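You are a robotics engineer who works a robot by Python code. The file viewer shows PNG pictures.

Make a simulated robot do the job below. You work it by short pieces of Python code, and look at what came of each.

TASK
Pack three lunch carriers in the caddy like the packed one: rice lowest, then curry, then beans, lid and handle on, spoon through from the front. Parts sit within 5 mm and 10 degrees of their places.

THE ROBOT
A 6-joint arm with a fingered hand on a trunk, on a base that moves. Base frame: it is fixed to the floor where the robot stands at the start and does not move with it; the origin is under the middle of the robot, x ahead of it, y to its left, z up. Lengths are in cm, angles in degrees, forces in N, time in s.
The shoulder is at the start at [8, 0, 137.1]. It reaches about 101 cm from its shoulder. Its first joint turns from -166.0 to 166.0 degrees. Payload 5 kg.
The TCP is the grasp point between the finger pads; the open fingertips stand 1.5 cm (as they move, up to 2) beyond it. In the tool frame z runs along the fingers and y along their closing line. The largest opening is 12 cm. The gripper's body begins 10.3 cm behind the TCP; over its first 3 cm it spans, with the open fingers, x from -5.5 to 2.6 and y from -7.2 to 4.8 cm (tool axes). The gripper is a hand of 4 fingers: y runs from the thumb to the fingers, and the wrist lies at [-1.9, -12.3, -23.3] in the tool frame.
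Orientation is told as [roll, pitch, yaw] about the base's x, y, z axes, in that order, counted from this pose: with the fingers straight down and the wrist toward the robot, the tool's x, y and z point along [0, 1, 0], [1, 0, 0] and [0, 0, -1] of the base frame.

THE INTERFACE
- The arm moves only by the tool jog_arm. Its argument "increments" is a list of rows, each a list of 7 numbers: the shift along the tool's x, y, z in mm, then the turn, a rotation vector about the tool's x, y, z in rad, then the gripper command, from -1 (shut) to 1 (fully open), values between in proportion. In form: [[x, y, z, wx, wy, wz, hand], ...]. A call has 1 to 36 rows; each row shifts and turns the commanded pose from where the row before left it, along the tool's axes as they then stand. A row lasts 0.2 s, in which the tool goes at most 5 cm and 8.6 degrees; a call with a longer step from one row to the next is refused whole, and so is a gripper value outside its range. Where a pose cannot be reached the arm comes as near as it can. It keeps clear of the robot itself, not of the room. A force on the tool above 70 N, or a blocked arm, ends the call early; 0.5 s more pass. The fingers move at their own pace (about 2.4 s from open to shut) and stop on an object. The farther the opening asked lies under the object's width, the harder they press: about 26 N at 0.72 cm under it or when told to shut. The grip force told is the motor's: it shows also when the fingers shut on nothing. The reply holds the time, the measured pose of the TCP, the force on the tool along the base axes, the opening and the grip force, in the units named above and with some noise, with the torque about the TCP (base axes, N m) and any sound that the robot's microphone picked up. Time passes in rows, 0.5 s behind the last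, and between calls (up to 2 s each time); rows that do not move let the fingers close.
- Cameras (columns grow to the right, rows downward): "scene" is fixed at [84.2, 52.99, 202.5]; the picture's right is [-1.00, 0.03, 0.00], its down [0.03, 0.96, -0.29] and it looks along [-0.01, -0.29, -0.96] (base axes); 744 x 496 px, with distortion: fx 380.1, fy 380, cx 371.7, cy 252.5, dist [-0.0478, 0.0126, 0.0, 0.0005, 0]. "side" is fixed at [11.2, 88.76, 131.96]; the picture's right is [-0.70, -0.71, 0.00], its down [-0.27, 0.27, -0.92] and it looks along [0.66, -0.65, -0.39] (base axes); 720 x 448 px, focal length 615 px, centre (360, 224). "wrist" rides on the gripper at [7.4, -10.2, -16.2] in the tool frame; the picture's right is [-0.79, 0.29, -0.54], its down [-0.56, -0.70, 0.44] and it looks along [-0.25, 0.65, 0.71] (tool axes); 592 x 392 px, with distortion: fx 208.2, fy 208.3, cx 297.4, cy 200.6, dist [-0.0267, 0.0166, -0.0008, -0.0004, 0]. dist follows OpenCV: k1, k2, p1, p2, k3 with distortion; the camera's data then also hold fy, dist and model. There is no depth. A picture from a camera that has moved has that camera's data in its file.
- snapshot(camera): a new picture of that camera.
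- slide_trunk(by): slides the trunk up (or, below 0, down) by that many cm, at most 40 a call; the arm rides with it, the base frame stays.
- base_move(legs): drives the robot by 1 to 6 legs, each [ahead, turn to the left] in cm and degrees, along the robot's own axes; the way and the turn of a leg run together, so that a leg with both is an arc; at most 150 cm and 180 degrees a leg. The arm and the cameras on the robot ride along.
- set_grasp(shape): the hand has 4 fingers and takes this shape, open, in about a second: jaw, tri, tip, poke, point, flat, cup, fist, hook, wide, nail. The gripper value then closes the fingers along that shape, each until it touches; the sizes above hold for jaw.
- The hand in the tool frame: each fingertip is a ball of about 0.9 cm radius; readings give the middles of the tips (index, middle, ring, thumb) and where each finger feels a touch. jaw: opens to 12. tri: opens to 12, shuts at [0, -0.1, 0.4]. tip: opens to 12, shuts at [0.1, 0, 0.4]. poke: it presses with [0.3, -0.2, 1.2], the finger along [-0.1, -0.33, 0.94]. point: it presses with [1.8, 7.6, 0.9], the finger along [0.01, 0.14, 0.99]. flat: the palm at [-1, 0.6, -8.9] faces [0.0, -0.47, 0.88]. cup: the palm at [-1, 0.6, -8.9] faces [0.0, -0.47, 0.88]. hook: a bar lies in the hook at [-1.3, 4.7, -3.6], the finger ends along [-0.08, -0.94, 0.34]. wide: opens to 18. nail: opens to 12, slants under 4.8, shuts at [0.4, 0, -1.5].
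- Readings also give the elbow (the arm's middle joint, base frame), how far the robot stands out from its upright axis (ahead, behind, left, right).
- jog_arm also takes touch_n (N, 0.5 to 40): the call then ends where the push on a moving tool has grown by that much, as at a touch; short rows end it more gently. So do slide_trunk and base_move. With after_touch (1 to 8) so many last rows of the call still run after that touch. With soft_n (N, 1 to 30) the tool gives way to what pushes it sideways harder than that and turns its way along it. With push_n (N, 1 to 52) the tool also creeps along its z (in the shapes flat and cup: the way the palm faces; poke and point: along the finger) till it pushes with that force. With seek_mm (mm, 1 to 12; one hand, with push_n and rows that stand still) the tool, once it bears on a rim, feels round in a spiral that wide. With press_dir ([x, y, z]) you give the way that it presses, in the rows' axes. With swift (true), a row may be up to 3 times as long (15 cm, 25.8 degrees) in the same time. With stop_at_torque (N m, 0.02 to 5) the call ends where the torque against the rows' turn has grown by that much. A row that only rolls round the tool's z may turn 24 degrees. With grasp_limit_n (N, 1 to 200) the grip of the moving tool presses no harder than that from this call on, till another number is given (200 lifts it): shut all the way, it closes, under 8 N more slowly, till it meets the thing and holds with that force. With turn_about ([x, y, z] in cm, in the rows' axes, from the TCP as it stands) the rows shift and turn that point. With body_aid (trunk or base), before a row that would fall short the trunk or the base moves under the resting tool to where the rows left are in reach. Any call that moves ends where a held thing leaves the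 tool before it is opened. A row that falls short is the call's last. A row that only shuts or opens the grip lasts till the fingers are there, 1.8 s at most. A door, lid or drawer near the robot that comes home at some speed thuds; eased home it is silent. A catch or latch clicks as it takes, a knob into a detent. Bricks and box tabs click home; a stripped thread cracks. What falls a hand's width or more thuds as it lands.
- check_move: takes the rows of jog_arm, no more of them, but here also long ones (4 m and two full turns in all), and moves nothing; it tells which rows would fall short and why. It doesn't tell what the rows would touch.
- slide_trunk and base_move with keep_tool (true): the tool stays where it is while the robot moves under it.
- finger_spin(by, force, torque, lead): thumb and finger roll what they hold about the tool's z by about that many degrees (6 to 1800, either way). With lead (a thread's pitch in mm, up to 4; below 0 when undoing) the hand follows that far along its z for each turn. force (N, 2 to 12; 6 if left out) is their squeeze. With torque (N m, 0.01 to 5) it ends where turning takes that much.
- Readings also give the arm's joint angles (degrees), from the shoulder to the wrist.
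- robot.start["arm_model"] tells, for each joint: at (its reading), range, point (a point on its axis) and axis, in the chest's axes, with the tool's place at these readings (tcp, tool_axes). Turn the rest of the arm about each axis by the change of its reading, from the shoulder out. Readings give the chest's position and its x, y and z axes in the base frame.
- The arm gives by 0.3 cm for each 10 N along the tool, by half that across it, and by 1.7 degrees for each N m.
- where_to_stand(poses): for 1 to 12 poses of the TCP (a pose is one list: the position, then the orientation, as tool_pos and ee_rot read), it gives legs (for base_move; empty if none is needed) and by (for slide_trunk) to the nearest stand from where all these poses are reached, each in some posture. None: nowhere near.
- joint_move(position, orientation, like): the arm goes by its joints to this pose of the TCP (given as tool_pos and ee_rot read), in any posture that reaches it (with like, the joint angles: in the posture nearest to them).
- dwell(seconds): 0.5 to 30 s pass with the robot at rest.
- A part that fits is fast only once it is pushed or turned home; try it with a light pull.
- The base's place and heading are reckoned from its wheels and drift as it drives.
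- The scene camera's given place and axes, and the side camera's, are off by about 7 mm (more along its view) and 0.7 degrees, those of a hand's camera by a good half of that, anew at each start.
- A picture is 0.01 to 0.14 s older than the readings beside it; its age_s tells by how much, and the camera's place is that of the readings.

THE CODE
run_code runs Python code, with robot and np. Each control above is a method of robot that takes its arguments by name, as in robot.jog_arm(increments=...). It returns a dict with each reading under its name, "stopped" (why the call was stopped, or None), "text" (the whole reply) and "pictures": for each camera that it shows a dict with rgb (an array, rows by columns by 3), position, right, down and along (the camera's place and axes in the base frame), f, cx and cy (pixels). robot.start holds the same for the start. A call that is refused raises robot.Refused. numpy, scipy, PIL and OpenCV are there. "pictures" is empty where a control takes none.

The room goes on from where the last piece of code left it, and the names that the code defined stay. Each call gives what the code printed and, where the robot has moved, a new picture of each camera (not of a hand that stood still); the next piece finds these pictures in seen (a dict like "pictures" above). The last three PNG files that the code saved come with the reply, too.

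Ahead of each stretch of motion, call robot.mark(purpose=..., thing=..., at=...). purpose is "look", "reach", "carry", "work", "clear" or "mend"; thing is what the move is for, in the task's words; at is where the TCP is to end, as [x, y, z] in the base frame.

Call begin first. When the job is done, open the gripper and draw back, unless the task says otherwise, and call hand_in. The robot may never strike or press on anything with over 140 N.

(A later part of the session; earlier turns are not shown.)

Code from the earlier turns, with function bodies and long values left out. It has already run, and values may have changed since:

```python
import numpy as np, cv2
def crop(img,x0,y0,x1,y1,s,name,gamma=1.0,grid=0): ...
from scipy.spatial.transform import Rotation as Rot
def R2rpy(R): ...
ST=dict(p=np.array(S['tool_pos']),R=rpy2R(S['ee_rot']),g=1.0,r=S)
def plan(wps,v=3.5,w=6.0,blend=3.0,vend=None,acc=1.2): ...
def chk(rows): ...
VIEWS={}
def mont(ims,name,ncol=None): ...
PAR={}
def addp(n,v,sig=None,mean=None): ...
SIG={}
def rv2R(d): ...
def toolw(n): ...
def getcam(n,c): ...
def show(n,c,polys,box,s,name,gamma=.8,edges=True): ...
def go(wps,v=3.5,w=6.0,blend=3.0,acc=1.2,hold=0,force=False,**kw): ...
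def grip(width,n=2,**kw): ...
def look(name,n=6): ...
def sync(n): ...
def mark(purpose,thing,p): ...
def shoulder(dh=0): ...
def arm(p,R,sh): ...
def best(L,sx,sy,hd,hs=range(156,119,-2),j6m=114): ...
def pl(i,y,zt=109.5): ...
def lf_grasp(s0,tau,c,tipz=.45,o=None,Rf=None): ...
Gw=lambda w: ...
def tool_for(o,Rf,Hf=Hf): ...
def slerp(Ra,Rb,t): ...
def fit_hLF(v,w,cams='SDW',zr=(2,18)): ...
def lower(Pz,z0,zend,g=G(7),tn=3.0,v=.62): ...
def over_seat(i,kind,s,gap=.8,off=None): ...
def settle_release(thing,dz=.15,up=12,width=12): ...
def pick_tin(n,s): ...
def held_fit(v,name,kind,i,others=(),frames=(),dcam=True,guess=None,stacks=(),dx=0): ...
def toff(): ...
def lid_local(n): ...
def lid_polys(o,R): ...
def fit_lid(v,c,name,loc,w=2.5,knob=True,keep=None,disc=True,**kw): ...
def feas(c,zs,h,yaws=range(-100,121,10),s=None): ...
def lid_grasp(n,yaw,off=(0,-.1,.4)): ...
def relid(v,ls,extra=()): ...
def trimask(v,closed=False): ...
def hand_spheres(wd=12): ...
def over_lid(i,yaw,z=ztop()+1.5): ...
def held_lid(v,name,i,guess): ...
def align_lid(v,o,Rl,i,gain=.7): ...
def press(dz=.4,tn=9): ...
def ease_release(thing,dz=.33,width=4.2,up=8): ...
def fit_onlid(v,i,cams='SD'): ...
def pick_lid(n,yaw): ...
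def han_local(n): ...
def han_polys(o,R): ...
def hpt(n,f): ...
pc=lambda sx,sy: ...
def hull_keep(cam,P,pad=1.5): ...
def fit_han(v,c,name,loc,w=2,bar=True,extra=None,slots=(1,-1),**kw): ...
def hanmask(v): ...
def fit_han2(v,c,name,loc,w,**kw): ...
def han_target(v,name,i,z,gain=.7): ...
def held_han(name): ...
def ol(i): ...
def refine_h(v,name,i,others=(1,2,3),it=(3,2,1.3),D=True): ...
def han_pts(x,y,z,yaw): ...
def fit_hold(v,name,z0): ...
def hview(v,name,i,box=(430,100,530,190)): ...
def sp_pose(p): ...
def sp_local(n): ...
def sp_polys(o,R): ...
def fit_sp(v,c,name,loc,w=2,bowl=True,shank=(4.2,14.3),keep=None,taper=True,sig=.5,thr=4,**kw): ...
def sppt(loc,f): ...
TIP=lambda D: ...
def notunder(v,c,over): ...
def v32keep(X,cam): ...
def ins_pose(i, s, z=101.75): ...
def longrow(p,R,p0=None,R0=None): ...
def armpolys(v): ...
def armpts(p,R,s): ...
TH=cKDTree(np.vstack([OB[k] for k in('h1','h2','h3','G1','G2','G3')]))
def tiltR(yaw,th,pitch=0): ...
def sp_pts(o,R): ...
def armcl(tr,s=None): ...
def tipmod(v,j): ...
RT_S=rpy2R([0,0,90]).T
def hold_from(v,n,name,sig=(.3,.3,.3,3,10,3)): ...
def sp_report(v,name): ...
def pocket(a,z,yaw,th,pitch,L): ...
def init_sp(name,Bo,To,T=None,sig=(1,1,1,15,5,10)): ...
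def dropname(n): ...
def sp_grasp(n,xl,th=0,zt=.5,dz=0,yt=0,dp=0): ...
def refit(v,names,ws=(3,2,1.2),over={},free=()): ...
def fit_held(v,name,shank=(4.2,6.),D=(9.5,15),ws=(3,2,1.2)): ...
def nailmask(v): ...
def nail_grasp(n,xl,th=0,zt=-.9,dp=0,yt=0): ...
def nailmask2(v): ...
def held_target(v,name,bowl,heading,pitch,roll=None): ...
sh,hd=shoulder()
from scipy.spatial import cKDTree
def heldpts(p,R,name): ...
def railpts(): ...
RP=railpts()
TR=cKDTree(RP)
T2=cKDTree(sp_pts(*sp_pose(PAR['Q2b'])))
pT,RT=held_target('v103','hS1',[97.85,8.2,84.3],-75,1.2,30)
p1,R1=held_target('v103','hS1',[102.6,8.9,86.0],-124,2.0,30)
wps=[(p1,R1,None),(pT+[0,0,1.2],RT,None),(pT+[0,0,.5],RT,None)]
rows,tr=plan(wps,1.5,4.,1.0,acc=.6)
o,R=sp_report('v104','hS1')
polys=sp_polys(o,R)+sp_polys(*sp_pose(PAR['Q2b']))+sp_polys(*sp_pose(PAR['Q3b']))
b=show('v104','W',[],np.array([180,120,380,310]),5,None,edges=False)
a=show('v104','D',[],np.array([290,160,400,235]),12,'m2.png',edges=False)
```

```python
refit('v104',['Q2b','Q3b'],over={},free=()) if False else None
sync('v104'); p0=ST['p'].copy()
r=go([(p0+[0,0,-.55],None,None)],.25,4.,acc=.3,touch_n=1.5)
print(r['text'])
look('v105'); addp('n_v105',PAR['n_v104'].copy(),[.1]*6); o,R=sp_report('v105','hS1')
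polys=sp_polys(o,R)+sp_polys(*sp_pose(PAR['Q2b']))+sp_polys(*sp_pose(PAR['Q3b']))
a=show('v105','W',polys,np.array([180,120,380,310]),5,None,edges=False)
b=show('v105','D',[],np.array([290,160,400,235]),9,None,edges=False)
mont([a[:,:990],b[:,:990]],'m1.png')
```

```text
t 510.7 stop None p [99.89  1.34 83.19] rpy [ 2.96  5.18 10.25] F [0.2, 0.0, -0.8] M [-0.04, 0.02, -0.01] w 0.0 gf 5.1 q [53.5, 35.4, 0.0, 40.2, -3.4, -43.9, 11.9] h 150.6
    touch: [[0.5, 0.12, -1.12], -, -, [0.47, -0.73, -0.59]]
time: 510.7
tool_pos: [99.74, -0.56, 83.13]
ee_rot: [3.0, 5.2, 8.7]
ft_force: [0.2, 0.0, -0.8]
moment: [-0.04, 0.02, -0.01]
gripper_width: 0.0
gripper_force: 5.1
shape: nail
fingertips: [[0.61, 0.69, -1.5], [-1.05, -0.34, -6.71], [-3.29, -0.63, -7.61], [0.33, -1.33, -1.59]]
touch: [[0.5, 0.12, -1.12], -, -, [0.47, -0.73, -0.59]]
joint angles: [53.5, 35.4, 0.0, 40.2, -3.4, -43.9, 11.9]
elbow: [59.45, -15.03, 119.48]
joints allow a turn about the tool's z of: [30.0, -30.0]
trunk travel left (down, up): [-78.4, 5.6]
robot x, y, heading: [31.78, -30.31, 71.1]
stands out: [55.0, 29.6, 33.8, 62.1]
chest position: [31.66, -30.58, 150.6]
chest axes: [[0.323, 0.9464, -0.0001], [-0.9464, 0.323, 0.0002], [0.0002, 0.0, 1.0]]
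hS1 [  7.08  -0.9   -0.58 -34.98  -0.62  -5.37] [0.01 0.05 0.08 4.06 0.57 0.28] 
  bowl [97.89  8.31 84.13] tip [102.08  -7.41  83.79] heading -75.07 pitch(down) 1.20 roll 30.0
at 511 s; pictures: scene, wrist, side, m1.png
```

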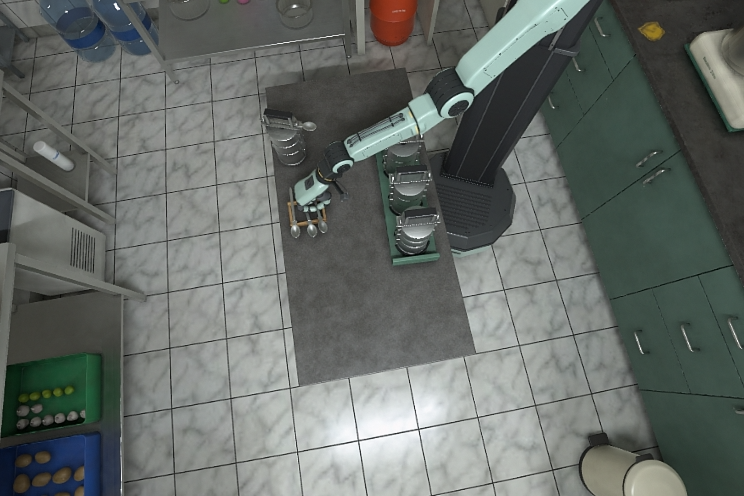

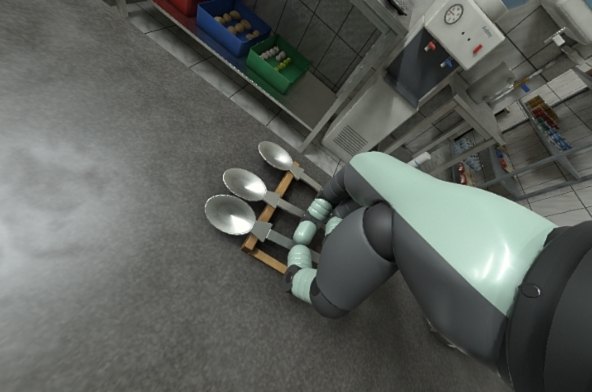

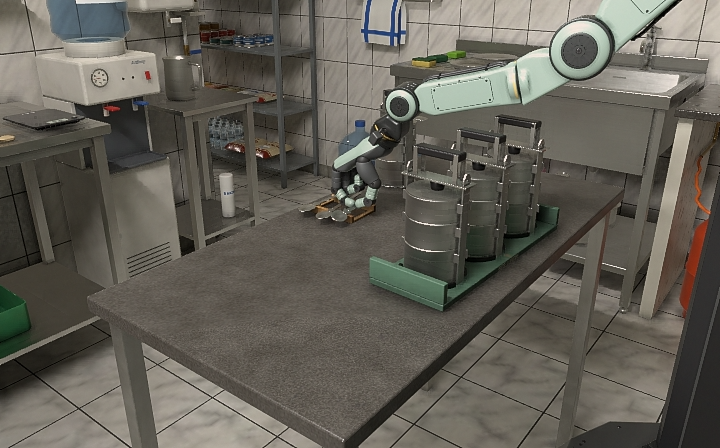

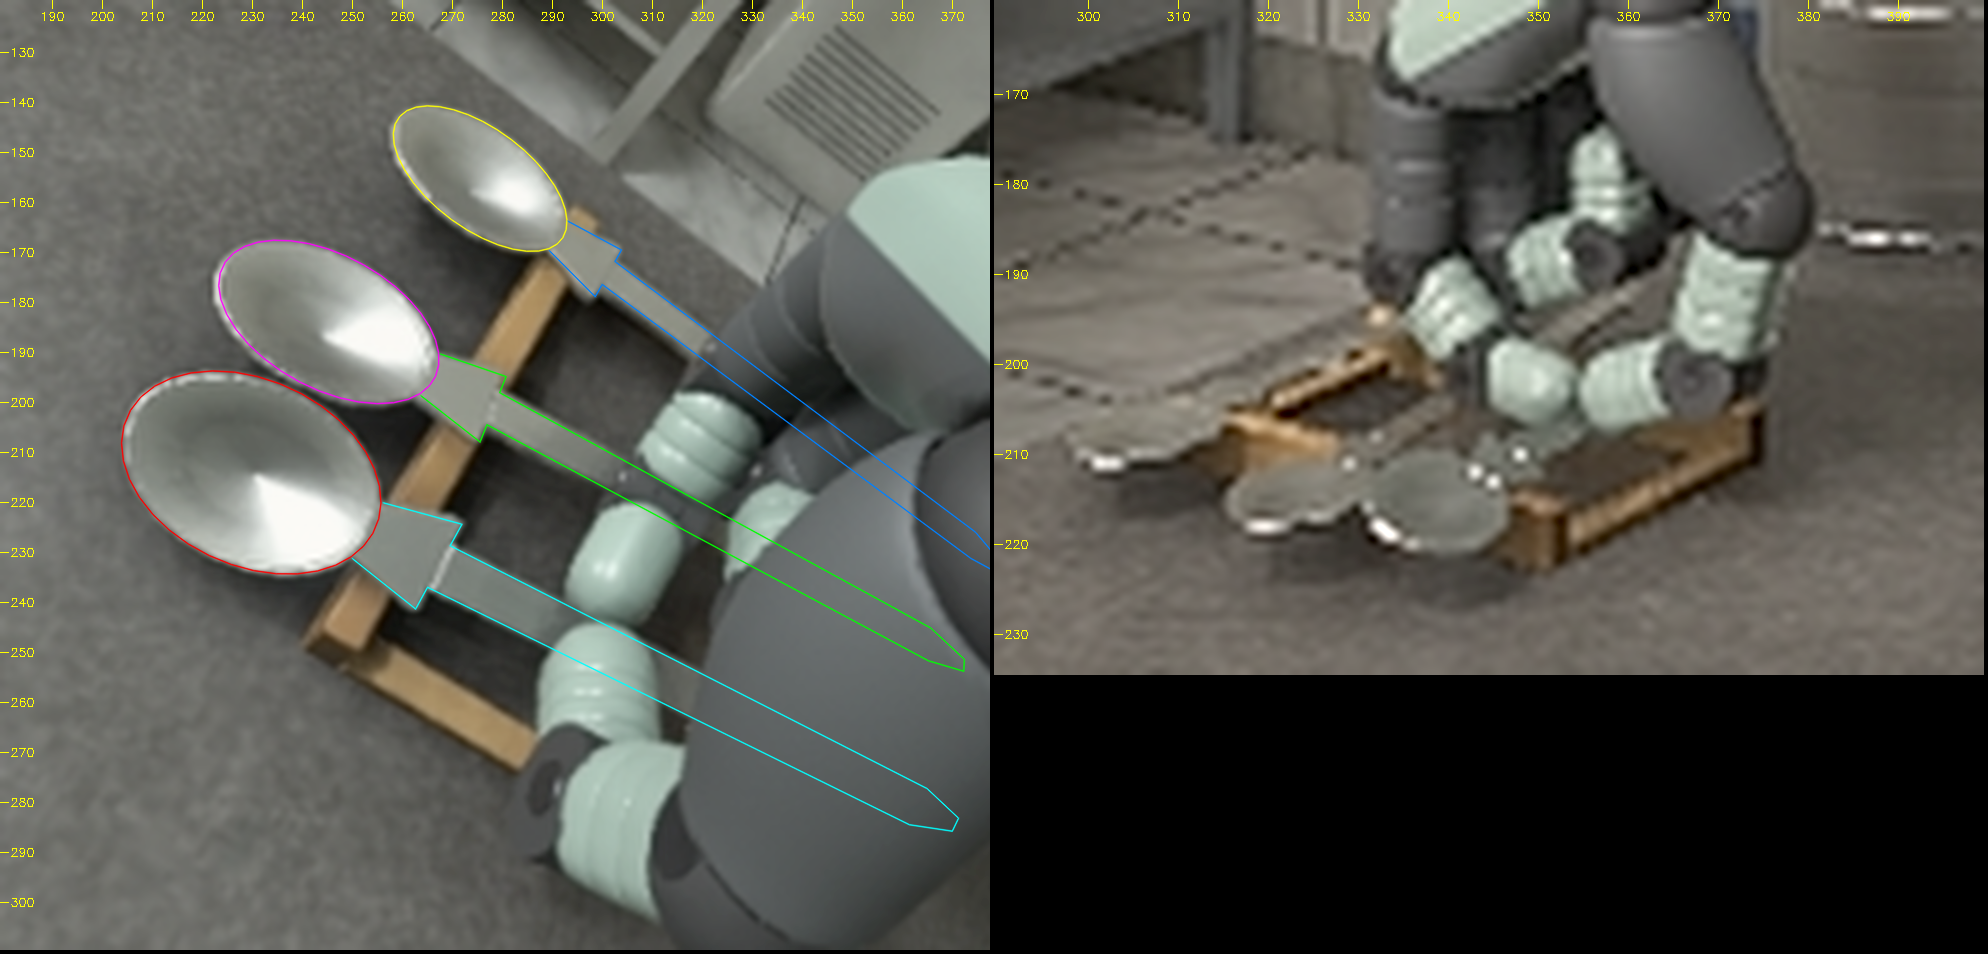

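```python
r=grip(2.2,2); print('touch:' in r['text'])
look('v106'); addp('n_v106',PAR['n_v105'].copy(),[.1]*6)
addp('Q1c',np.array([97.9,8.3,83.7,0,0,-75.]),[.5,.5,.1,3,1,3])
polys=sp_polys(*sp_pose(PAR['Q1c']))+sp_polys(*sp_pose(PAR['Q2b']))+sp_polys(*sp_pose(PAR['Q3b']))
a=show('v106','W',polys,np.array([180,120,380,310]),5,None,edges=False)
b=show('v106','D',[],np.array([290,160,400,235]),9,None,edges=False)
mont([a[:,:990],b[:,:990]],'m1.png')
```

```text
t 512.7 stop None p [99.87  1.28 83.21] rpy [ 2.97  5.16 10.24] F [-0.4, 0.2, 0.2] M [0.04, 0.01, 0.0] w 2.31 gf 0.1 q [53.5, 35.4, 0.0, 40.3, -3.4, -43.9, 11.8] h 150.6
    mean force: [0.09, -0.12, 0.02]
   tips [[0.38, 2.01, -1.49], [-1.11, -0.4, -5.49], [-3.34, -0.81, -6.59], [0.2, -2.08, -1.7]]
False
at 513 s; pictures: scene, wrist, side, m1.png
```

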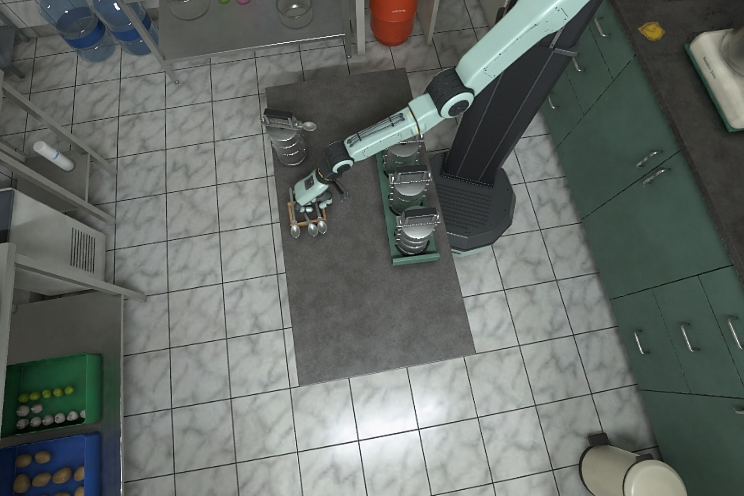

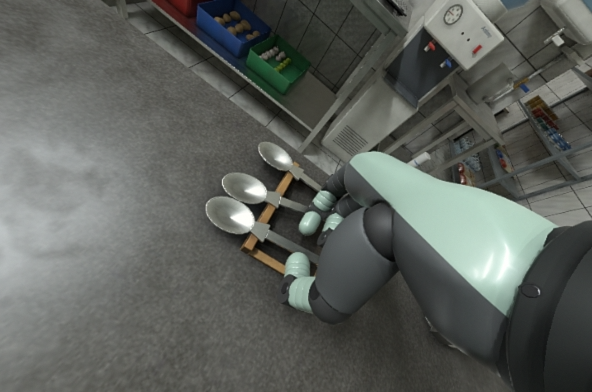

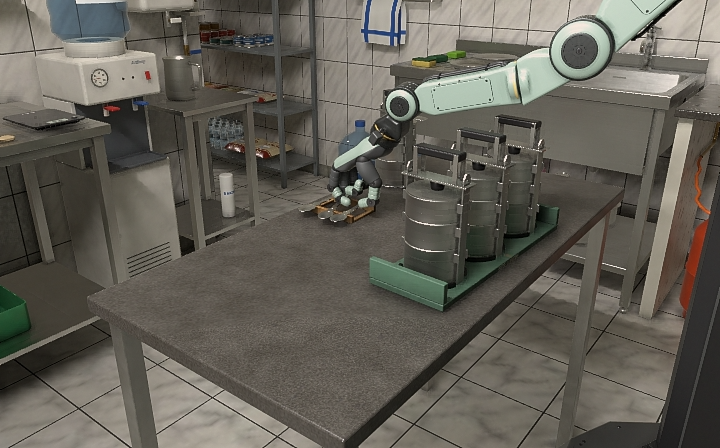

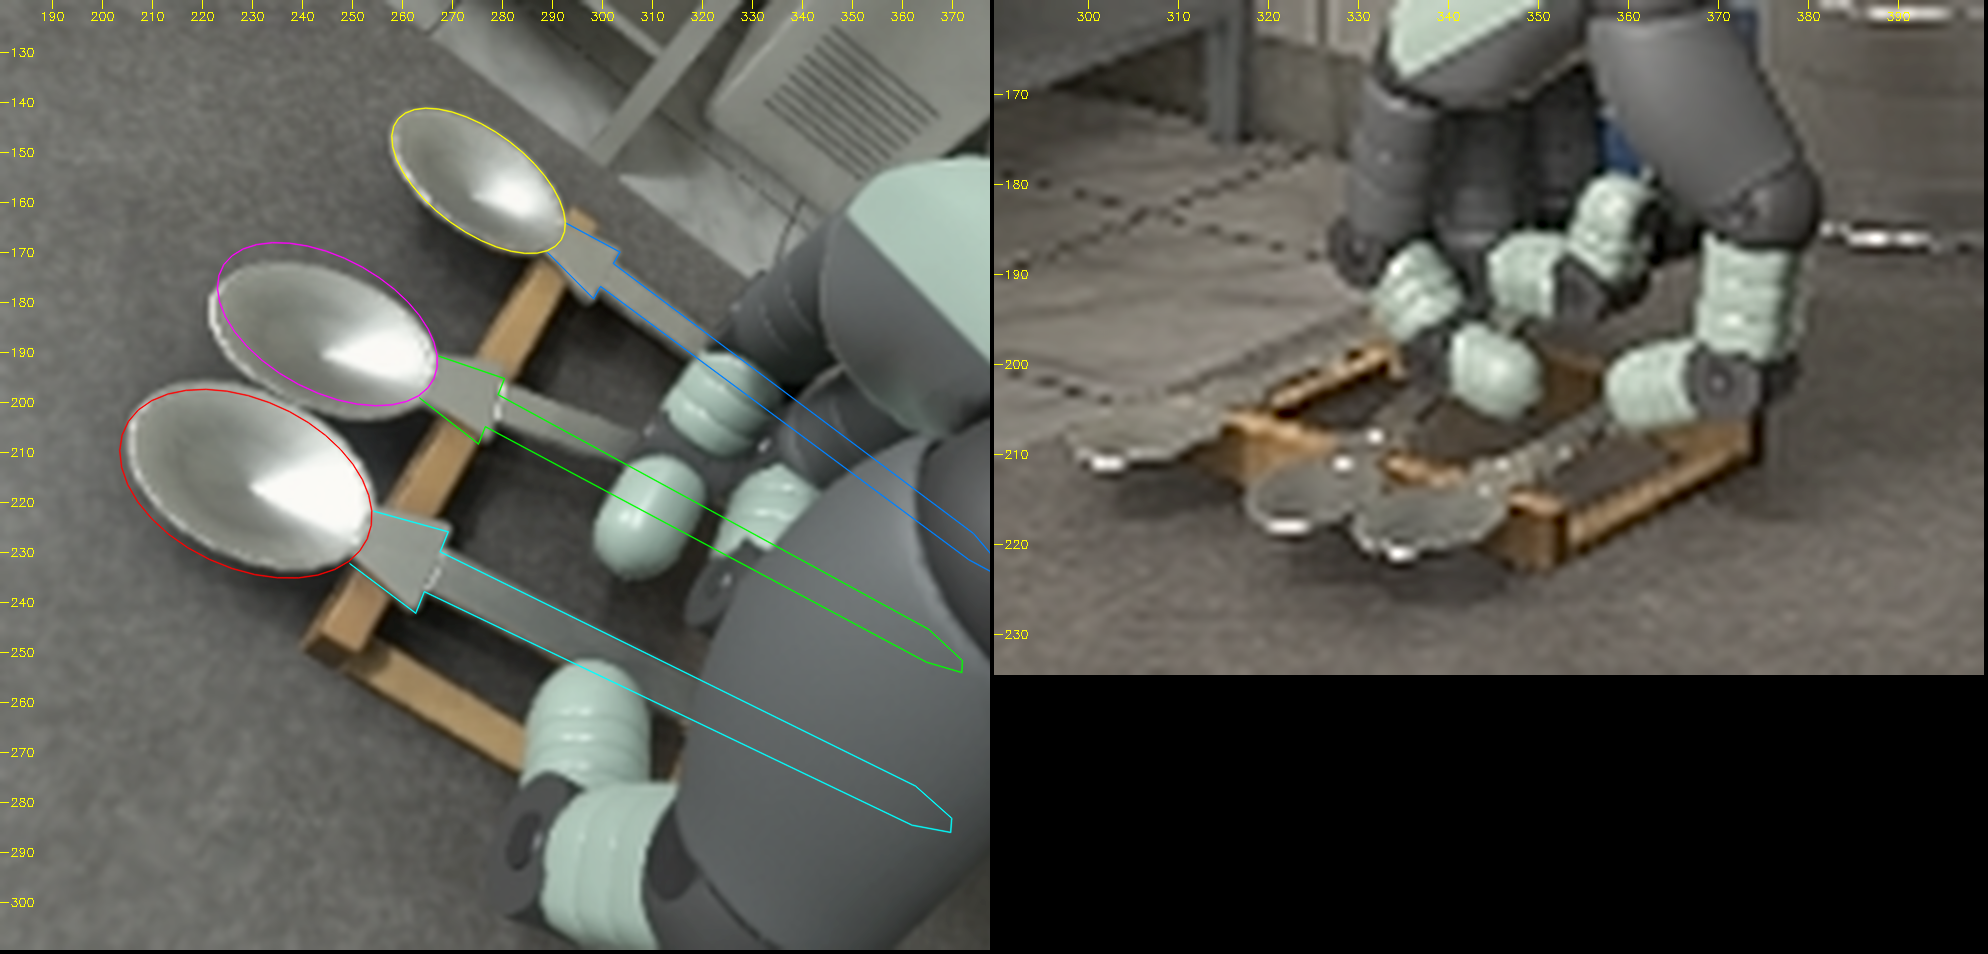

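```python
nailmask('v106')
addp('Q2c',np.array([101.1,9.35,83.7,0,0,-69.]),[.5,.5,.05,2,.5,4])
addp('Q1c',np.array([98.0,8.25,83.7,0,0,-75.]),[.5,.5,.05,2,.5,3])
refit('v106',['Q1c','Q2c','Q3b'],free=['Q1c','Q2c'])
print(SIG['Q1c'],SIG['Q2c'])
polys=sp_polys(*sp_pose(PAR['Q1c']))+sp_polys(*sp_pose(PAR['Q2c']))+sp_polys(*sp_pose(PAR['Q3b']))
a=show('v106','W',polys,np.array([180,120,380,310]),5,None,edges=True)
b=show('v106','S',polys,np.array([275,175,345,245]),14,None,edges=False)
mont([a[:,:990],b[:,:990]],'m1.png')
```

```text
[ 0.07  0.31 -0.08  0.01 -0.03 -0.2 ] [99.92  1.53 83.16] [array([ 98.1 ,   8.37,  83.63,   0.18,   0.59, -76.33]), array([101.1 ,   9.16,  83.7 ,   0.56,   0.  , -64.42])]
[0.04 0.03 0.04 1.13 0.42 0.29] [0.04 0.03 0.05 1.03 0.49 0.41]
at 513 s; pictures: m1.png
```

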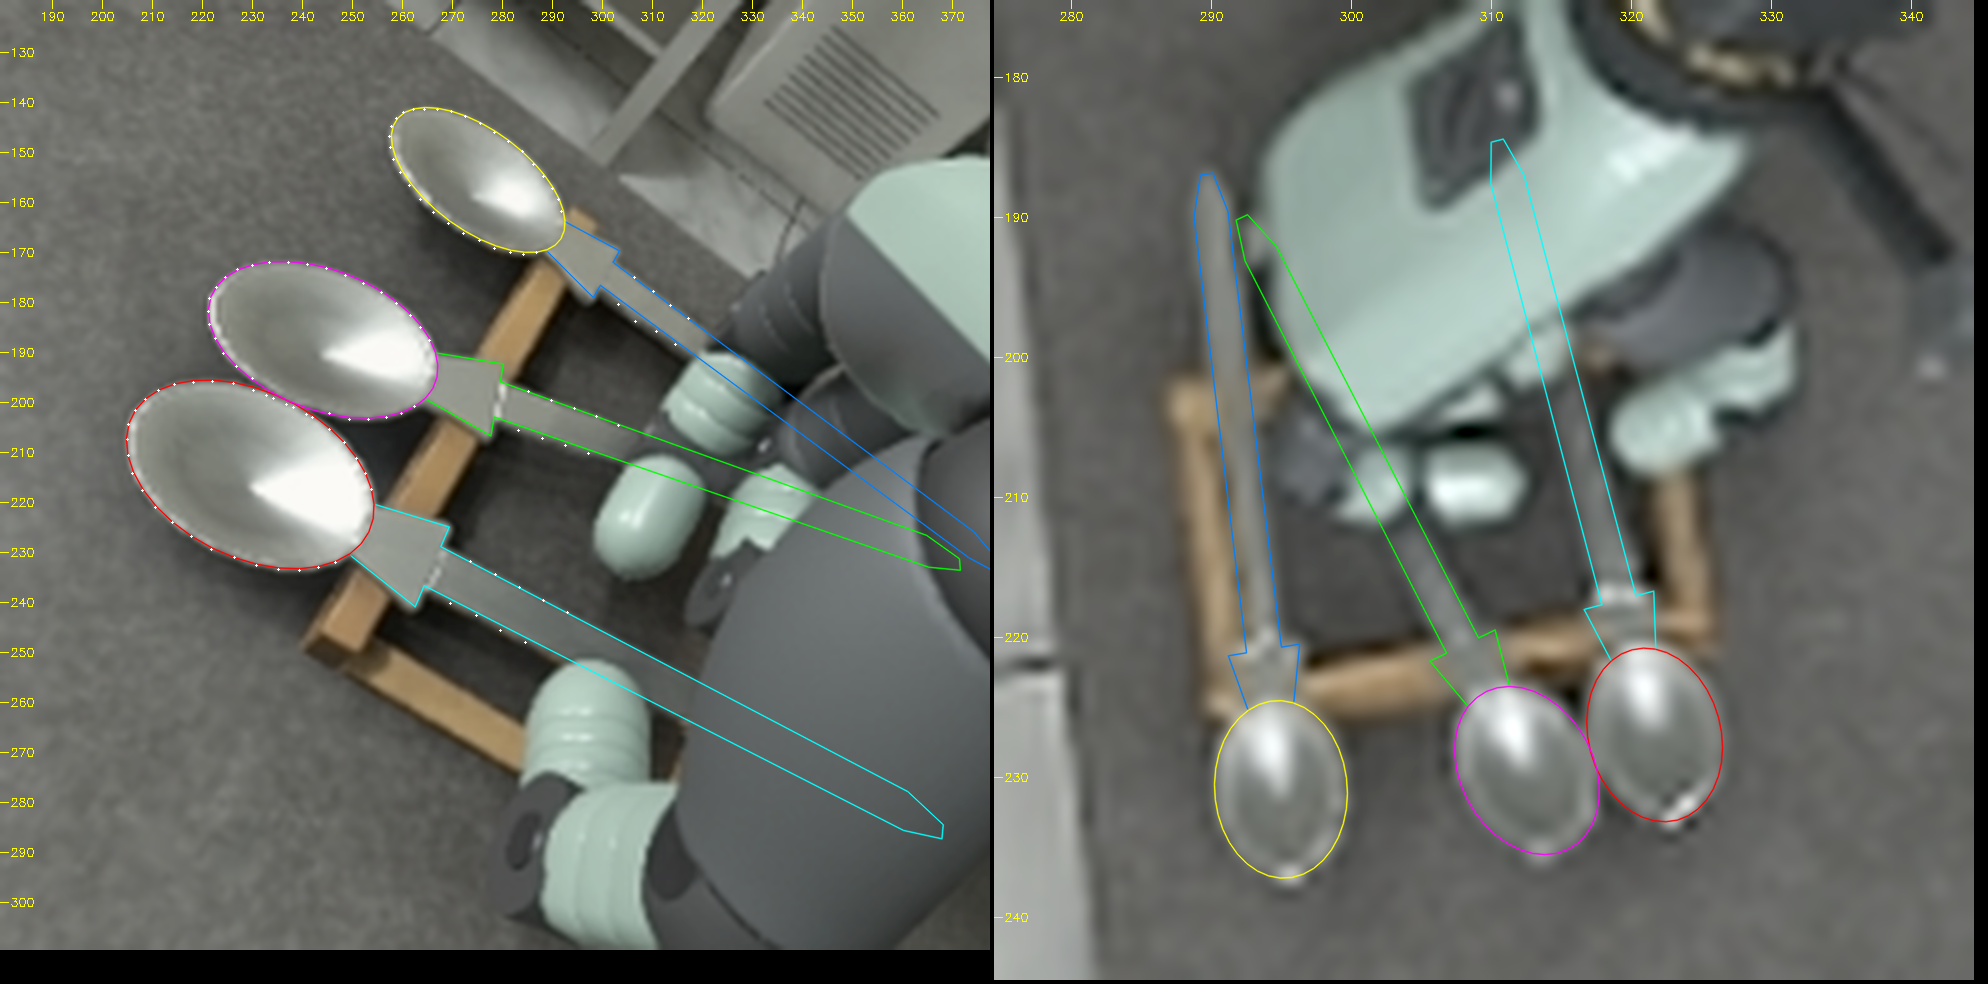

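```python
sync('v106')
PAR['Q1c'][2]=83.68; PAR['Q1c'][3:5]=0
for n in ['Q1c','Q2c','Q3b']:
  for th in (0,2,4):
    p,R=nail_grasp(n,2.95,th,zt=-.7)
    out=[]
    for h in np.arange(138,156.1,1):
        s=np.r_[sh[:2],h]
        try:
            A,d,j6=armpts(p,R,s)
            if d<=74.7: out.append((h,round(d,1),round(TH.query(A)[0].min(),1)))
        except Exception as e: pass
    print(n,th,p,R2rpy(R),out[-3:])
```

```text
Q1c 0 [98.88  5.16 82.98] [ 0.    0.   13.67] [(np.float64(152.0), np.float64(73.4), np.float64(1.9)), (np.float64(153.0), np.float64(74.1), np.float64(2.3)), (np.float64(154.0), np.float64(74.7), np.float64(3.0))]
Q1c 2 [98.85  5.15 82.98] [-0.    2.   13.67] [(np.float64(151.0), np.float64(73.2), np.float64(2.0)), (np.float64(152.0), np.float64(73.8), np.float64(2.5)), (np.float64(153.0), np.float64(74.4), np.float64(3.1))]
Q1c 4 [98.83  5.15 82.98] [-0.    4.   13.67] [(np.float64(150.0), np.float64(73.0), np.float64(2.1)), (np.float64(151.0), np.float64(73.6), np.float64(2.6)), (np.float64(152.0), np.float64(74.2), np.float64(3.3))]
Q2c 0 [102.52   6.19  83.  ] [ 0.    0.   25.58] [(np.float64(146.0), np.float64(73.2), np.float64(1.6)), (np.float64(147.0), np.float64(73.7), np.float64(2.6)), (np.float64(148.0), np.float64(74.3), np.float64(3.8))]
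Q2c 2 [102.5    6.18  83.  ] [ 0.    2.   25.58] [(np.float64(145.0), np.float64(73.1), np.float64(1.5)), (np.float64(146.0), np.float64(73.6), np.float64(2.5)), (np.float64(147.0), np.float64(74.2), np.float64(3.6))]
Q2c 4 [102.48   6.17  83.01] [ 0.    4.   25.58] [(np.float64(145.0), np.float64(73.6), np.float64(2.4)), (np.float64(146.0), np.float64(74.1), np.float64(3.5)), (np.float64(147.0), np.float64(74.6), np.float64(4.9))]
Q3b 0 [107.31   6.13  82.99] [0.11 0.   7.53] [(np.float64(139.0), np.float64(73.4), np.float64(1.1)), (np.float64(140.0), np.float64(73.8), np.float64(1.2)), (np.float64(141.0), np.float64(74.3), np.float64(1.8))]
Q3b 2 [107.29   6.12  82.99] [0.11 2.   7.53] [(np.float64(138.0), np.float64(73.4), np.float64(1.3)), (np.float64(139.0), np.float64(73.9), np.float64(1.4)), (np.float64(140.0), np.float64(74.3), np.float64(2.0))]
Q3b 4 [107.27   6.12  83.  ] [0.11 4.   7.53] [(np.float64(138.0), np.float64(74.0), np.float64(1.6)), (np.float64(139.0), np.float64(74.4), np.float64(2.4))]
at 513 s; pictures: none, as the robot has not moved
```

```python
print({k:PAR[k] for k in PAR if k in('HA','FR','HAN','FD','HD','H')})
print([k for k in PAR if not k.startswith('n_')])
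for v in ['v100','v101','v102','v103','v104','v105','v106']:
    if v in VIEWS: r_=VIEWS[v]['r']; print(v,r_['shape'],r_['gripper_width'],r_['fingertips'],toolw(v)[0],R2rpy(toolw(v)[1]))
```

```text
{'FD': array([ 5.19,  0.5 ,  5.4 ,  0.97,  0.12, 19.61]), 'HD': array([6.3 , 1.67, 5.4 , 0.27, 1.1 , 4.38, 1.23, 4.84, 1.19])}
['S', 'D', 'HE', 'st0', 'st1', 'r1a+', 'r1a-', 'r1b+', 'r1b-', 'r2a+', 'r2a-', 'r2b+', 'r2b-', 'r3a+', 'r3a-', 'r3b+', 'r3b-', 'w1+', 'w1-', 'w2+', 'w2-', 'dot', 'f1+', 'f1-', 'f2+', 'f2-', 'f3+', 'f3-', 't--', 't++', 'k1', 'k2', 'k3', 'sp1tip', 'sp2tip', 'sp3tip', 'zt', 'FD', 'F1', 'F2', 'F3', 'CAD', 'TD', 'R1', 'R2', 'R3', 'C1', 'C2', 'C3', 'B1', 'B2', 'B3', 'hF1', 'F1s', 'hF2', 'hF3', 'st2', 'LF', 'FT', 'zs', 'G1', 'G2', 'LG', 'TW', 'hR1', 'hC1', 'sR1', 'PK', 'PZ', 'sC1', 'hB1', 'sB1', 'hLF', 'G3', 'st3', 'hR3', 'sR3', 'st4', 'hR2', 'sR2', 'hC2', 'sC2', 'hC3', 'sC3', 'hB2', 'sB2', 'hB3', 'sB3', 'LD', 'L1', 'L2', 'L3', 'hL1', 'OL3', 'hL2', 'OL2', 'hL3', 'HD', 'HZ', 'H1', 'H2', 'H3', 'OL1', 'hH1', 'hH2', 'hH3', 'SP', 'P1', 'P2', 'P3', 'hS0', 'P1b', 'P2b', 'P3b', 'tmp', 'Q1', 'Q2', 'Q3', 'Q1b', 'Q2b', 'Q3b', 'Q1c', 'hS1', 'Q2c']
v100 nail 2.46 [[0.42, 2.1, -1.51], [-1.17, -0.37, -5.54], [-3.26, -0.76, -6.53], [0.28, -2.13, -1.71]] [98.86  2.39 88.49] [  7.64   1.71 -44.11]
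v101 nail 2.01 [[0.41, 2.05, -1.4], [-1.06, -0.34, -5.52], [-3.26, -0.76, -6.53], [0.26, -2.12, -1.61]] [99.    3.22 82.63] [  8.54   4.62 -40.87]
v102 nail 0.01 [[0.61, 0.69, -1.5], [-1.05, -0.34, -6.71], [-3.22, -0.67, -7.63], [0.33, -1.33, -1.59]] [98.93  3.21 82.67] [  8.56   4.57 -40.95]
v103 nail 0.0 [[0.61, 0.69, -1.5], [-1.05, -0.34, -6.71], [-3.29, -0.63, -7.61], [0.33, -1.33, -1.59]] [98.97  3.22 83.84] [  8.55   4.5  -40.91]
v104 nail 0.0 [[0.61, 0.69, -1.5], [-1.05, -0.34, -6.71], [-3.29, -0.63, -7.61], [0.33, -1.33, -1.59]] [99.94  1.47 83.73] [ 2.94  5.15 10.26]
v105 nail 0.0 [[0.61, 0.69, -1.5], [-1.05, -0.34, -6.71], [-3.29, -0.63, -7.61], [0.33, -1.33, -1.59]] [99.93  1.53 83.11] [ 2.94  5.18 10.16]
v106 nail 2.31 [[0.38, 2.01, -1.49], [-1.11, -0.4, -5.49], [-3.34, -0.81, -6.59], [0.2, -2.08, -1.7]] [99.92  1.53 83.16] [ 2.98  5.12 10.04]
at 513 s; pictures: none, as the robot has not moved
```

```python
def handview(v,c,sph=None,half=32,s=10,gamma=.6,grid=True):
    p,R=toolw(v); cam=getcam(v,c); u=cam.proj((p+R@[0,1,-4.5])[None])[0]; x0,y0=int(u[0]-half),int(u[1]-half); box=np.array([x0,y0,x0+2*half,y0+2*half])
    im=crop(cam.img,*box,s,None,gamma,10 if grid else 0)
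    T=np.array(VIEWS[v]['r']['fingertips']); S_=[(t,.9) for t in T]+(sph or [])
    for i,(t,rr) in enumerate(S_):
        X=p+R@np.array(t,float); q=(cam.proj(X[None])[0]-box[:2]+.5)*s-.5; dist=(X-cam.C)@cam.R[2]
        cv2.circle(im,(int(q[0]),int(q[1])),int(rr*cam.fx/dist*s),(255,0,0) if i<4 else (255,255,0),1,cv2.LINE_AA)
    return im
mont([handview(v,'D',half=32,s=10) for v in ['v100','v101','v103','v104','v105','v106']],'m1.png',3)
```

```text
at 513 s; pictures: m1.png
```

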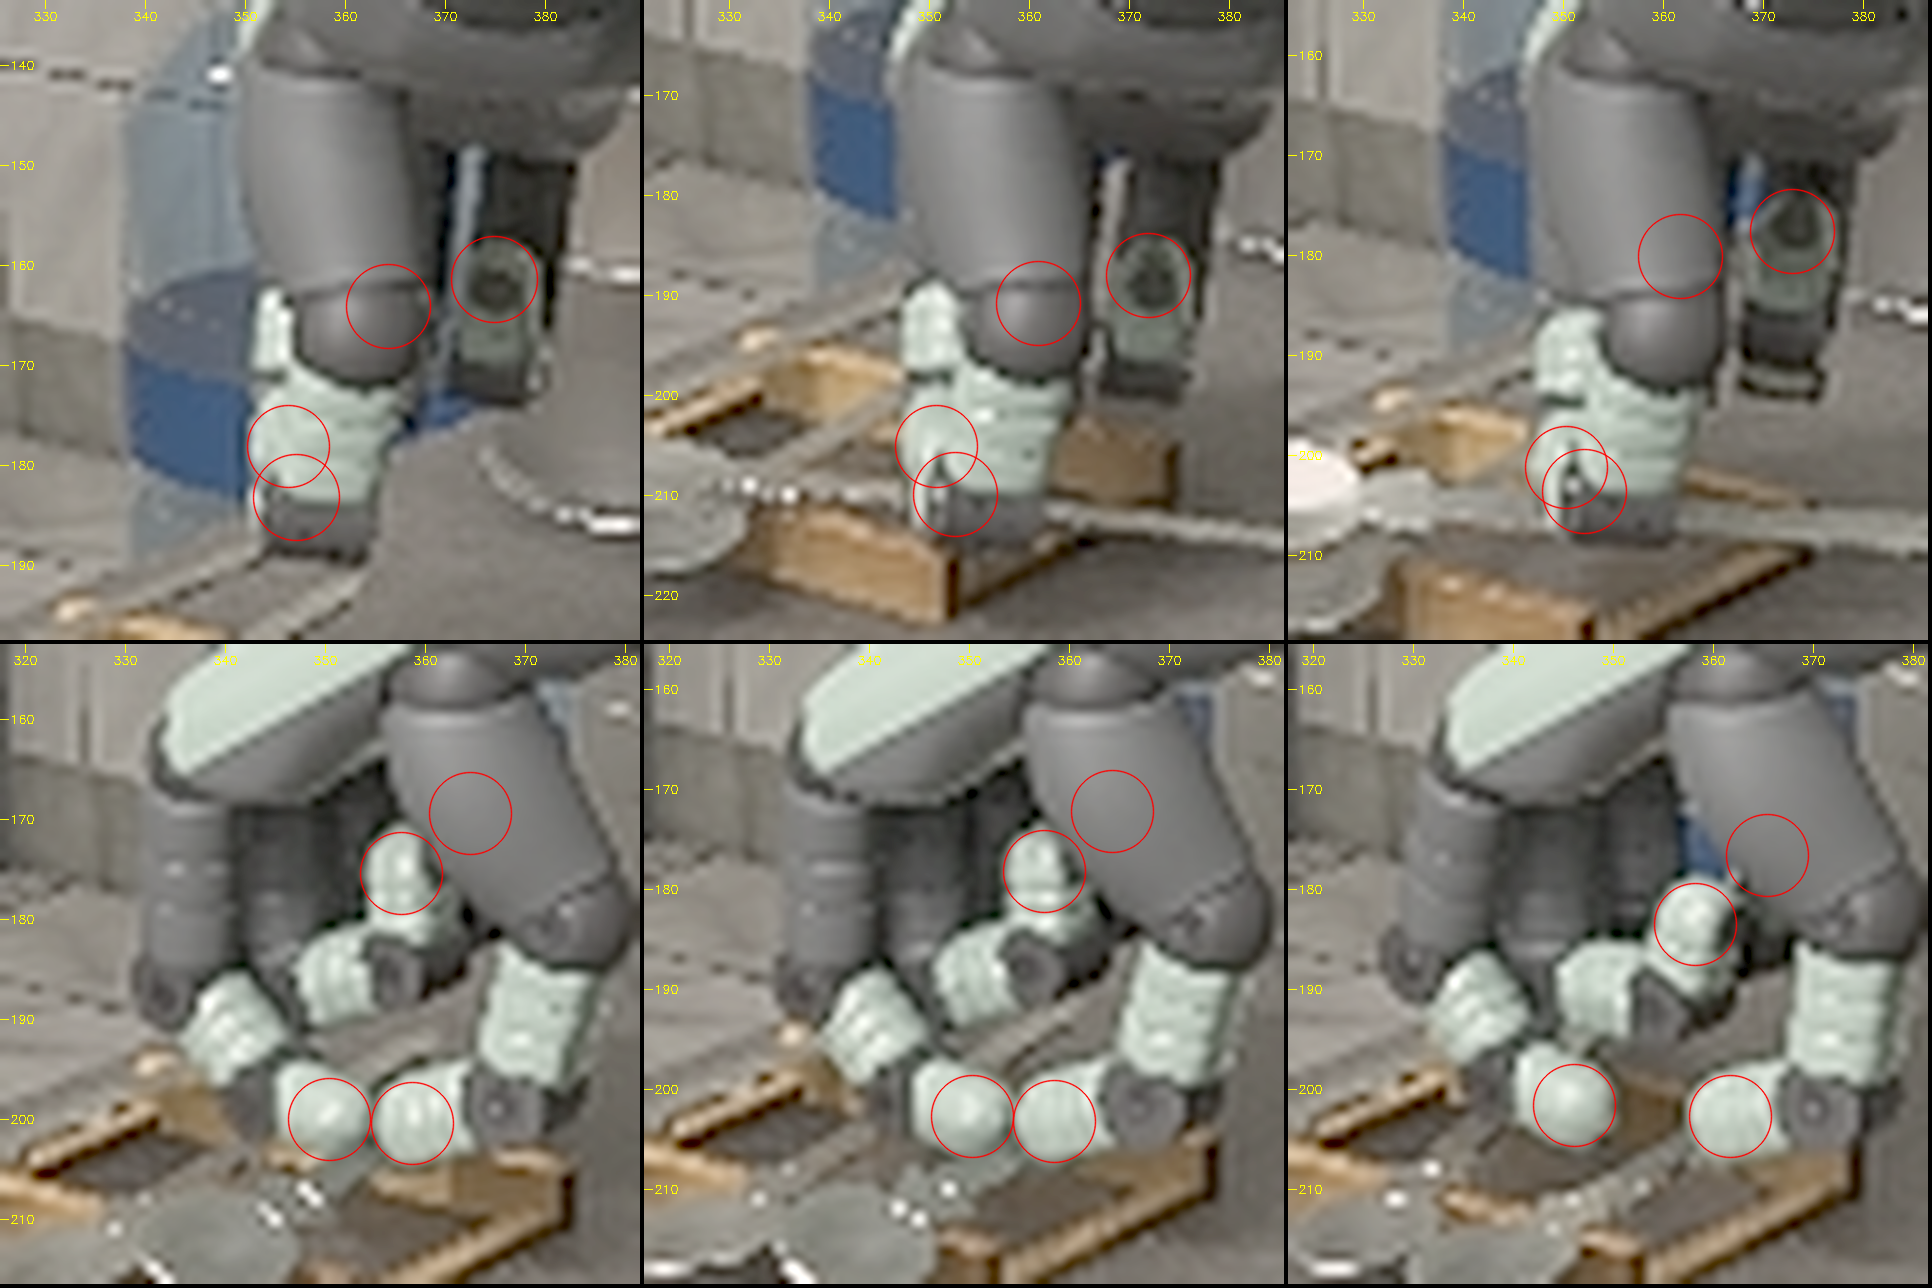

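```python
def onplane(v,c,uv,ax,val):
    p,R=toolw(v); cam=getcam(v,c)
    from scipy.optimize import least_squares
    oth=[i for i in range(3) if i!=ax]
    def f(a):
        t=np.zeros(3); t[ax]=val; t[oth]=a; return cam.proj((p+R@t)[None])[0]-uv
    a=least_squares(f,[0,-3.]).x; t=np.zeros(3); t[ax]=val; t[oth]=a; return t
print('shut mDIP',onplane('v105','D',(356.5,188),0,-.4),'mPIP',onplane('v105','D',(345,188.5),0,-.7))
print('shut iDIP',onplane('v105','D',(341.5,199.5),0,1.6),'iPIP',onplane('v105','D',(333.5,188),0,1.9))
print('shut tIP',onplane('v105','D',(367,201.5),0,1.2),'tMP',onplane('v105','D',(373,184),0,1.2))
print('open mDIP',onplane('v106','D',(354.5,192.5),0,-.4),'mPIP',onplane('v106','D',(343,188),0,-.7))
print('open iDIP',onplane('v106','D',(337.5,198.5),0,1.4),'iPIP',onplane('v106','D',(330.5,185),0,1.8))
print('open tIP',onplane('v106','D',(370,202),0,1.1))
for y in (0,.5,1,1.5): print('ring low shut',onplane('v103','D',(371.7,190.2),1,y),' open',onplane('v101','D',(371.5,196.3),1,y))
```

```text
shut mDIP [-0.4  -0.41 -4.72] mPIP [-0.7   2.95 -4.16]
shut iDIP [ 1.6   2.31 -2.3 ] iPIP [ 1.9   4.1  -4.75]
shut tIP [ 1.2  -4.17 -2.56] tMP [ 1.2  -5.89 -6.55]
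open mDIP [-0.4   0.2  -3.59] mPIP [-0.7   3.52 -4.16]
open iDIP [ 1.4   3.57 -2.27] iPIP [ 1.8   4.99 -5.25]
open tIP [ 1.1  -4.87 -2.47]
ring low shut [-3.51  0.   -4.71]  open [-3.52  0.   -4.52]
ring low shut [-3.57  0.5  -4.58]  open [-3.59  0.5  -4.38]
ring low shut [-3.64  1.   -4.45]  open [-3.65  1.   -4.25]
ring low shut [-3.7   1.5  -4.32]  open [-3.71  1.5  -4.12]
at 513 s; pictures: none, as the robot has not moved
```

```python
print('mid phalanx',onplane('v105','D',(351.5,188.8),0,-1.15),onplane('v106','D',(349,190),0,-1.15))
print(PAR['Q1b'],PAR['zt'],R2rpy(toolw('v101')[1]))
p_,R_=toolw('v101'); o_,Rs_=sp_pose(PAR['Q1b']); print('spoon in tool at v101',R_.T@(o_+Rs_[:,0]*6.8-p_),Rot.from_matrix(R_.T@Rs_@RT_S.T).as_rotvec(degrees=True))
def best_h(p,R,s2=None,hs=np.arange(138,156.1,.5)):
    s2=sh[:2] if s2 is None else s2; b=(-9,0,0)
    for h in hs:
        try: A,d,j6=armpts(p,R,np.r_[s2,h])
        except Exception: continue
        if d<=74.5:
            c=TH.query(A)[0].min()
            if c>b[0]: b=(round(float(c),1),float(h),round(float(d),1))
    return b
for name,P in [('rack',[96.3,7.7,83.7,0,0,-55]),('rack',[96.1,7.6,83.7,0,0,-50]),('t',[91.5,8,82.6,0,2,-76]),('t',[92,8,82.6,0,2,-85]),('t',[91,7,82.6,0,2,-68]),('t',[90,6,82.6,0,2,-60]),('t',[92,4,82.6,0,2,-70]),('t',[92,2,82.6,0,2,-60]),('Q2c',PAR['Q2c']),('Q3b',PAR['Q3b'])]:
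    PAR['tmp']=np.array(P,float)
    a=nail_grasp('tmp',6.8,0,zt=-.9); b=nail_grasp('tmp',0,0,zt=-.75)
    print(name,P,'set',best_h(*a),'at150.6',best_h(*a,hs=[150.6]),'bowl',best_h(*b))
```

```text
mid phalanx [-1.15  1.51 -4.15] [-1.15  2.23 -3.75]
[ 104.11    7.86   84.53    2.41    8.55 -134.11] [81.65] [  8.54   4.62 -40.87]
spoon in tool at v101 [ 0.28  0.37 -0.88] [-7.46  0.09  2.52]
rack [96.3, 7.7, 83.7, 0, 0, -55] set (3.0, 151.5, 74.3) at150.6 (2.2, 150.6, 73.7) bowl (3.8, 154.0, 74.3)
rack [96.1, 7.6, 83.7, 0, 0, -50] set (3.1, 150.5, 74.4) at150.6 (3.2, 150.6, 74.5) bowl (3.8, 153.5, 74.2)
t [91.5, 8, 82.6, 0, 2, -76] set (0.6, 156.0, 72.0) at150.6 (0.4, 150.6, 68.3) bowl (0.5, 148.0, 67.3)
t [92, 8, 82.6, 0, 2, -85] set (0.9, 154.0, 70.2) at150.6 (0.6, 150.6, 67.8) bowl (0.5, 152.5, 70.8)
t [91, 7, 82.6, 0, 2, -68] set (0.5, 145.5, 65.4) at150.6 (0.4, 150.6, 68.7) bowl (0.6, 146.0, 65.5)
t [90, 6, 82.6, 0, 2, -60] set (0.4, 147.5, 66.9) at150.6 (0.4, 150.6, 68.9) bowl (0.8, 154.5, 70.5)
t [92, 4, 82.6, 0, 2, -70] set (0.6, 152.0, 69.4) at150.6 (0.5, 150.6, 68.4) bowl (1.5, 156.0, 71.9)
t [92, 2, 82.6, 0, 2, -60] set (0.8, 156.0, 73.3) at150.6 (0.2, 150.6, 69.7) bowl (0.5, 147.5, 66.1)
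Q2c [101.1    9.16  83.7    0.56   0.   -64.42] set (3.6, 147.5, 74.5) at150.6 (-9, 0, 0) bowl (3.3, 148.5, 74.5)
Q3b [106.88   9.4   83.7   -0.33   0.11 -82.47] set (2.5, 142.5, 74.3) at150.6 (-9, 0, 0) bowl (1.1, 139.5, 74.4)
at 513 s; pictures: none, as the robot has not moved
```

```python
from scipy.optimize import least_squares
def onz(v,c,uv,z):
    cam=getcam(v,c); a=least_squares(lambda a:cam.proj(np.array([[a[0],a[1],z]]))[0]-uv,[100.,3.]).x; return np.r_[a,z]
def railpoly(x0,y0,k,x1,z=83.6): 
    u=np.array([1,k,0])/np.hypot(1,k); n=np.array([-u[1],u[0],0]); a=np.array([x0,y0,z]); b=np.array([x1,y0+k*(x1-x0),z]); return np.array([a+.425*n,b+.425*n,b-.425*n,a-.425*n,a+.425*n])
RL=[railpoly(97,5.22,.125,108.8),railpoly(98.15,-2.62,.142,109.9)]
PAR['tmp']=np.array([96.25,7.67,83.7,0,0,-53.])
polys=RL+sp_polys(*sp_pose(PAR['tmp']))
a=show('v106','W',polys,np.array([190,170,320,300]),7,None,edges=False)
b=show('v106','S',polys,np.array([280,180,345,245]),14,None,edges=False)
mont([a[:,:990],b[:,:990]],'m1.png')
```

```text
at 513 s; pictures: m1.png
```

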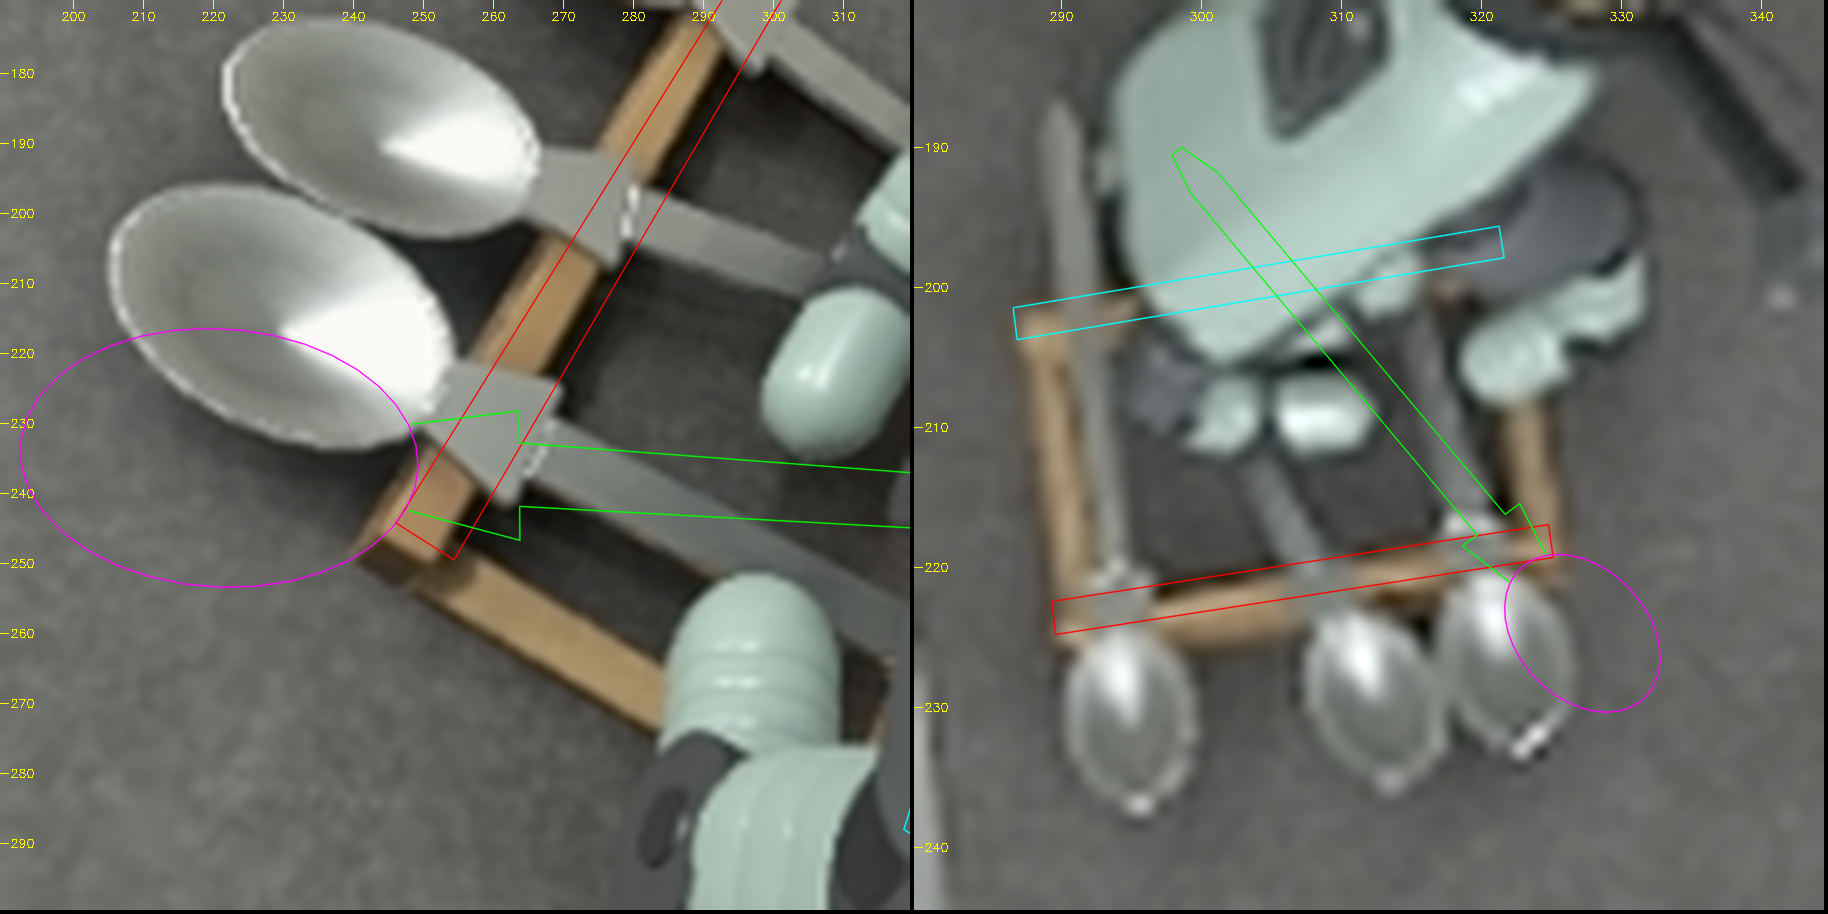

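```python
sync('v106')
pG,RG=nail_grasp('Q1c',6.8,.5,zt=-.82,yt=-.05); print(pG,R2rpy(RG))
wps=[(pG,RG,None)]
rows,tr=plan(wps,1.,3.,acc=.6); print(len(rows),chk(rows)); armcl(tr)
PAR['tmp']=np.array([96.2,8.3,83.7,0,0,-53.]); pH,RH=nail_grasp('tmp',6.8,.5,zt=-.82,yt=-.05); print(pH,R2rpy(RH))
armcl([(pG+(pH-pG)*k+[0,0,.4*np.sin(np.pi*k)],tiltR(13.7+23.3*k,.5)) for k in np.linspace(0,1,8)])
```

```text
[99.83  1.43 82.86] [ 0.    0.5  13.67]
4 every row is in reach
   arm over handles 1.9 (row 3) d 72.3..73.0 j6 42
[100.54   2.62  82.88] [-0.   0.5 37. ]
   arm over handles 1.9 (row 1) d 72.3..74.2 j6 40
at 513 s; pictures: scene, wrist, side
```

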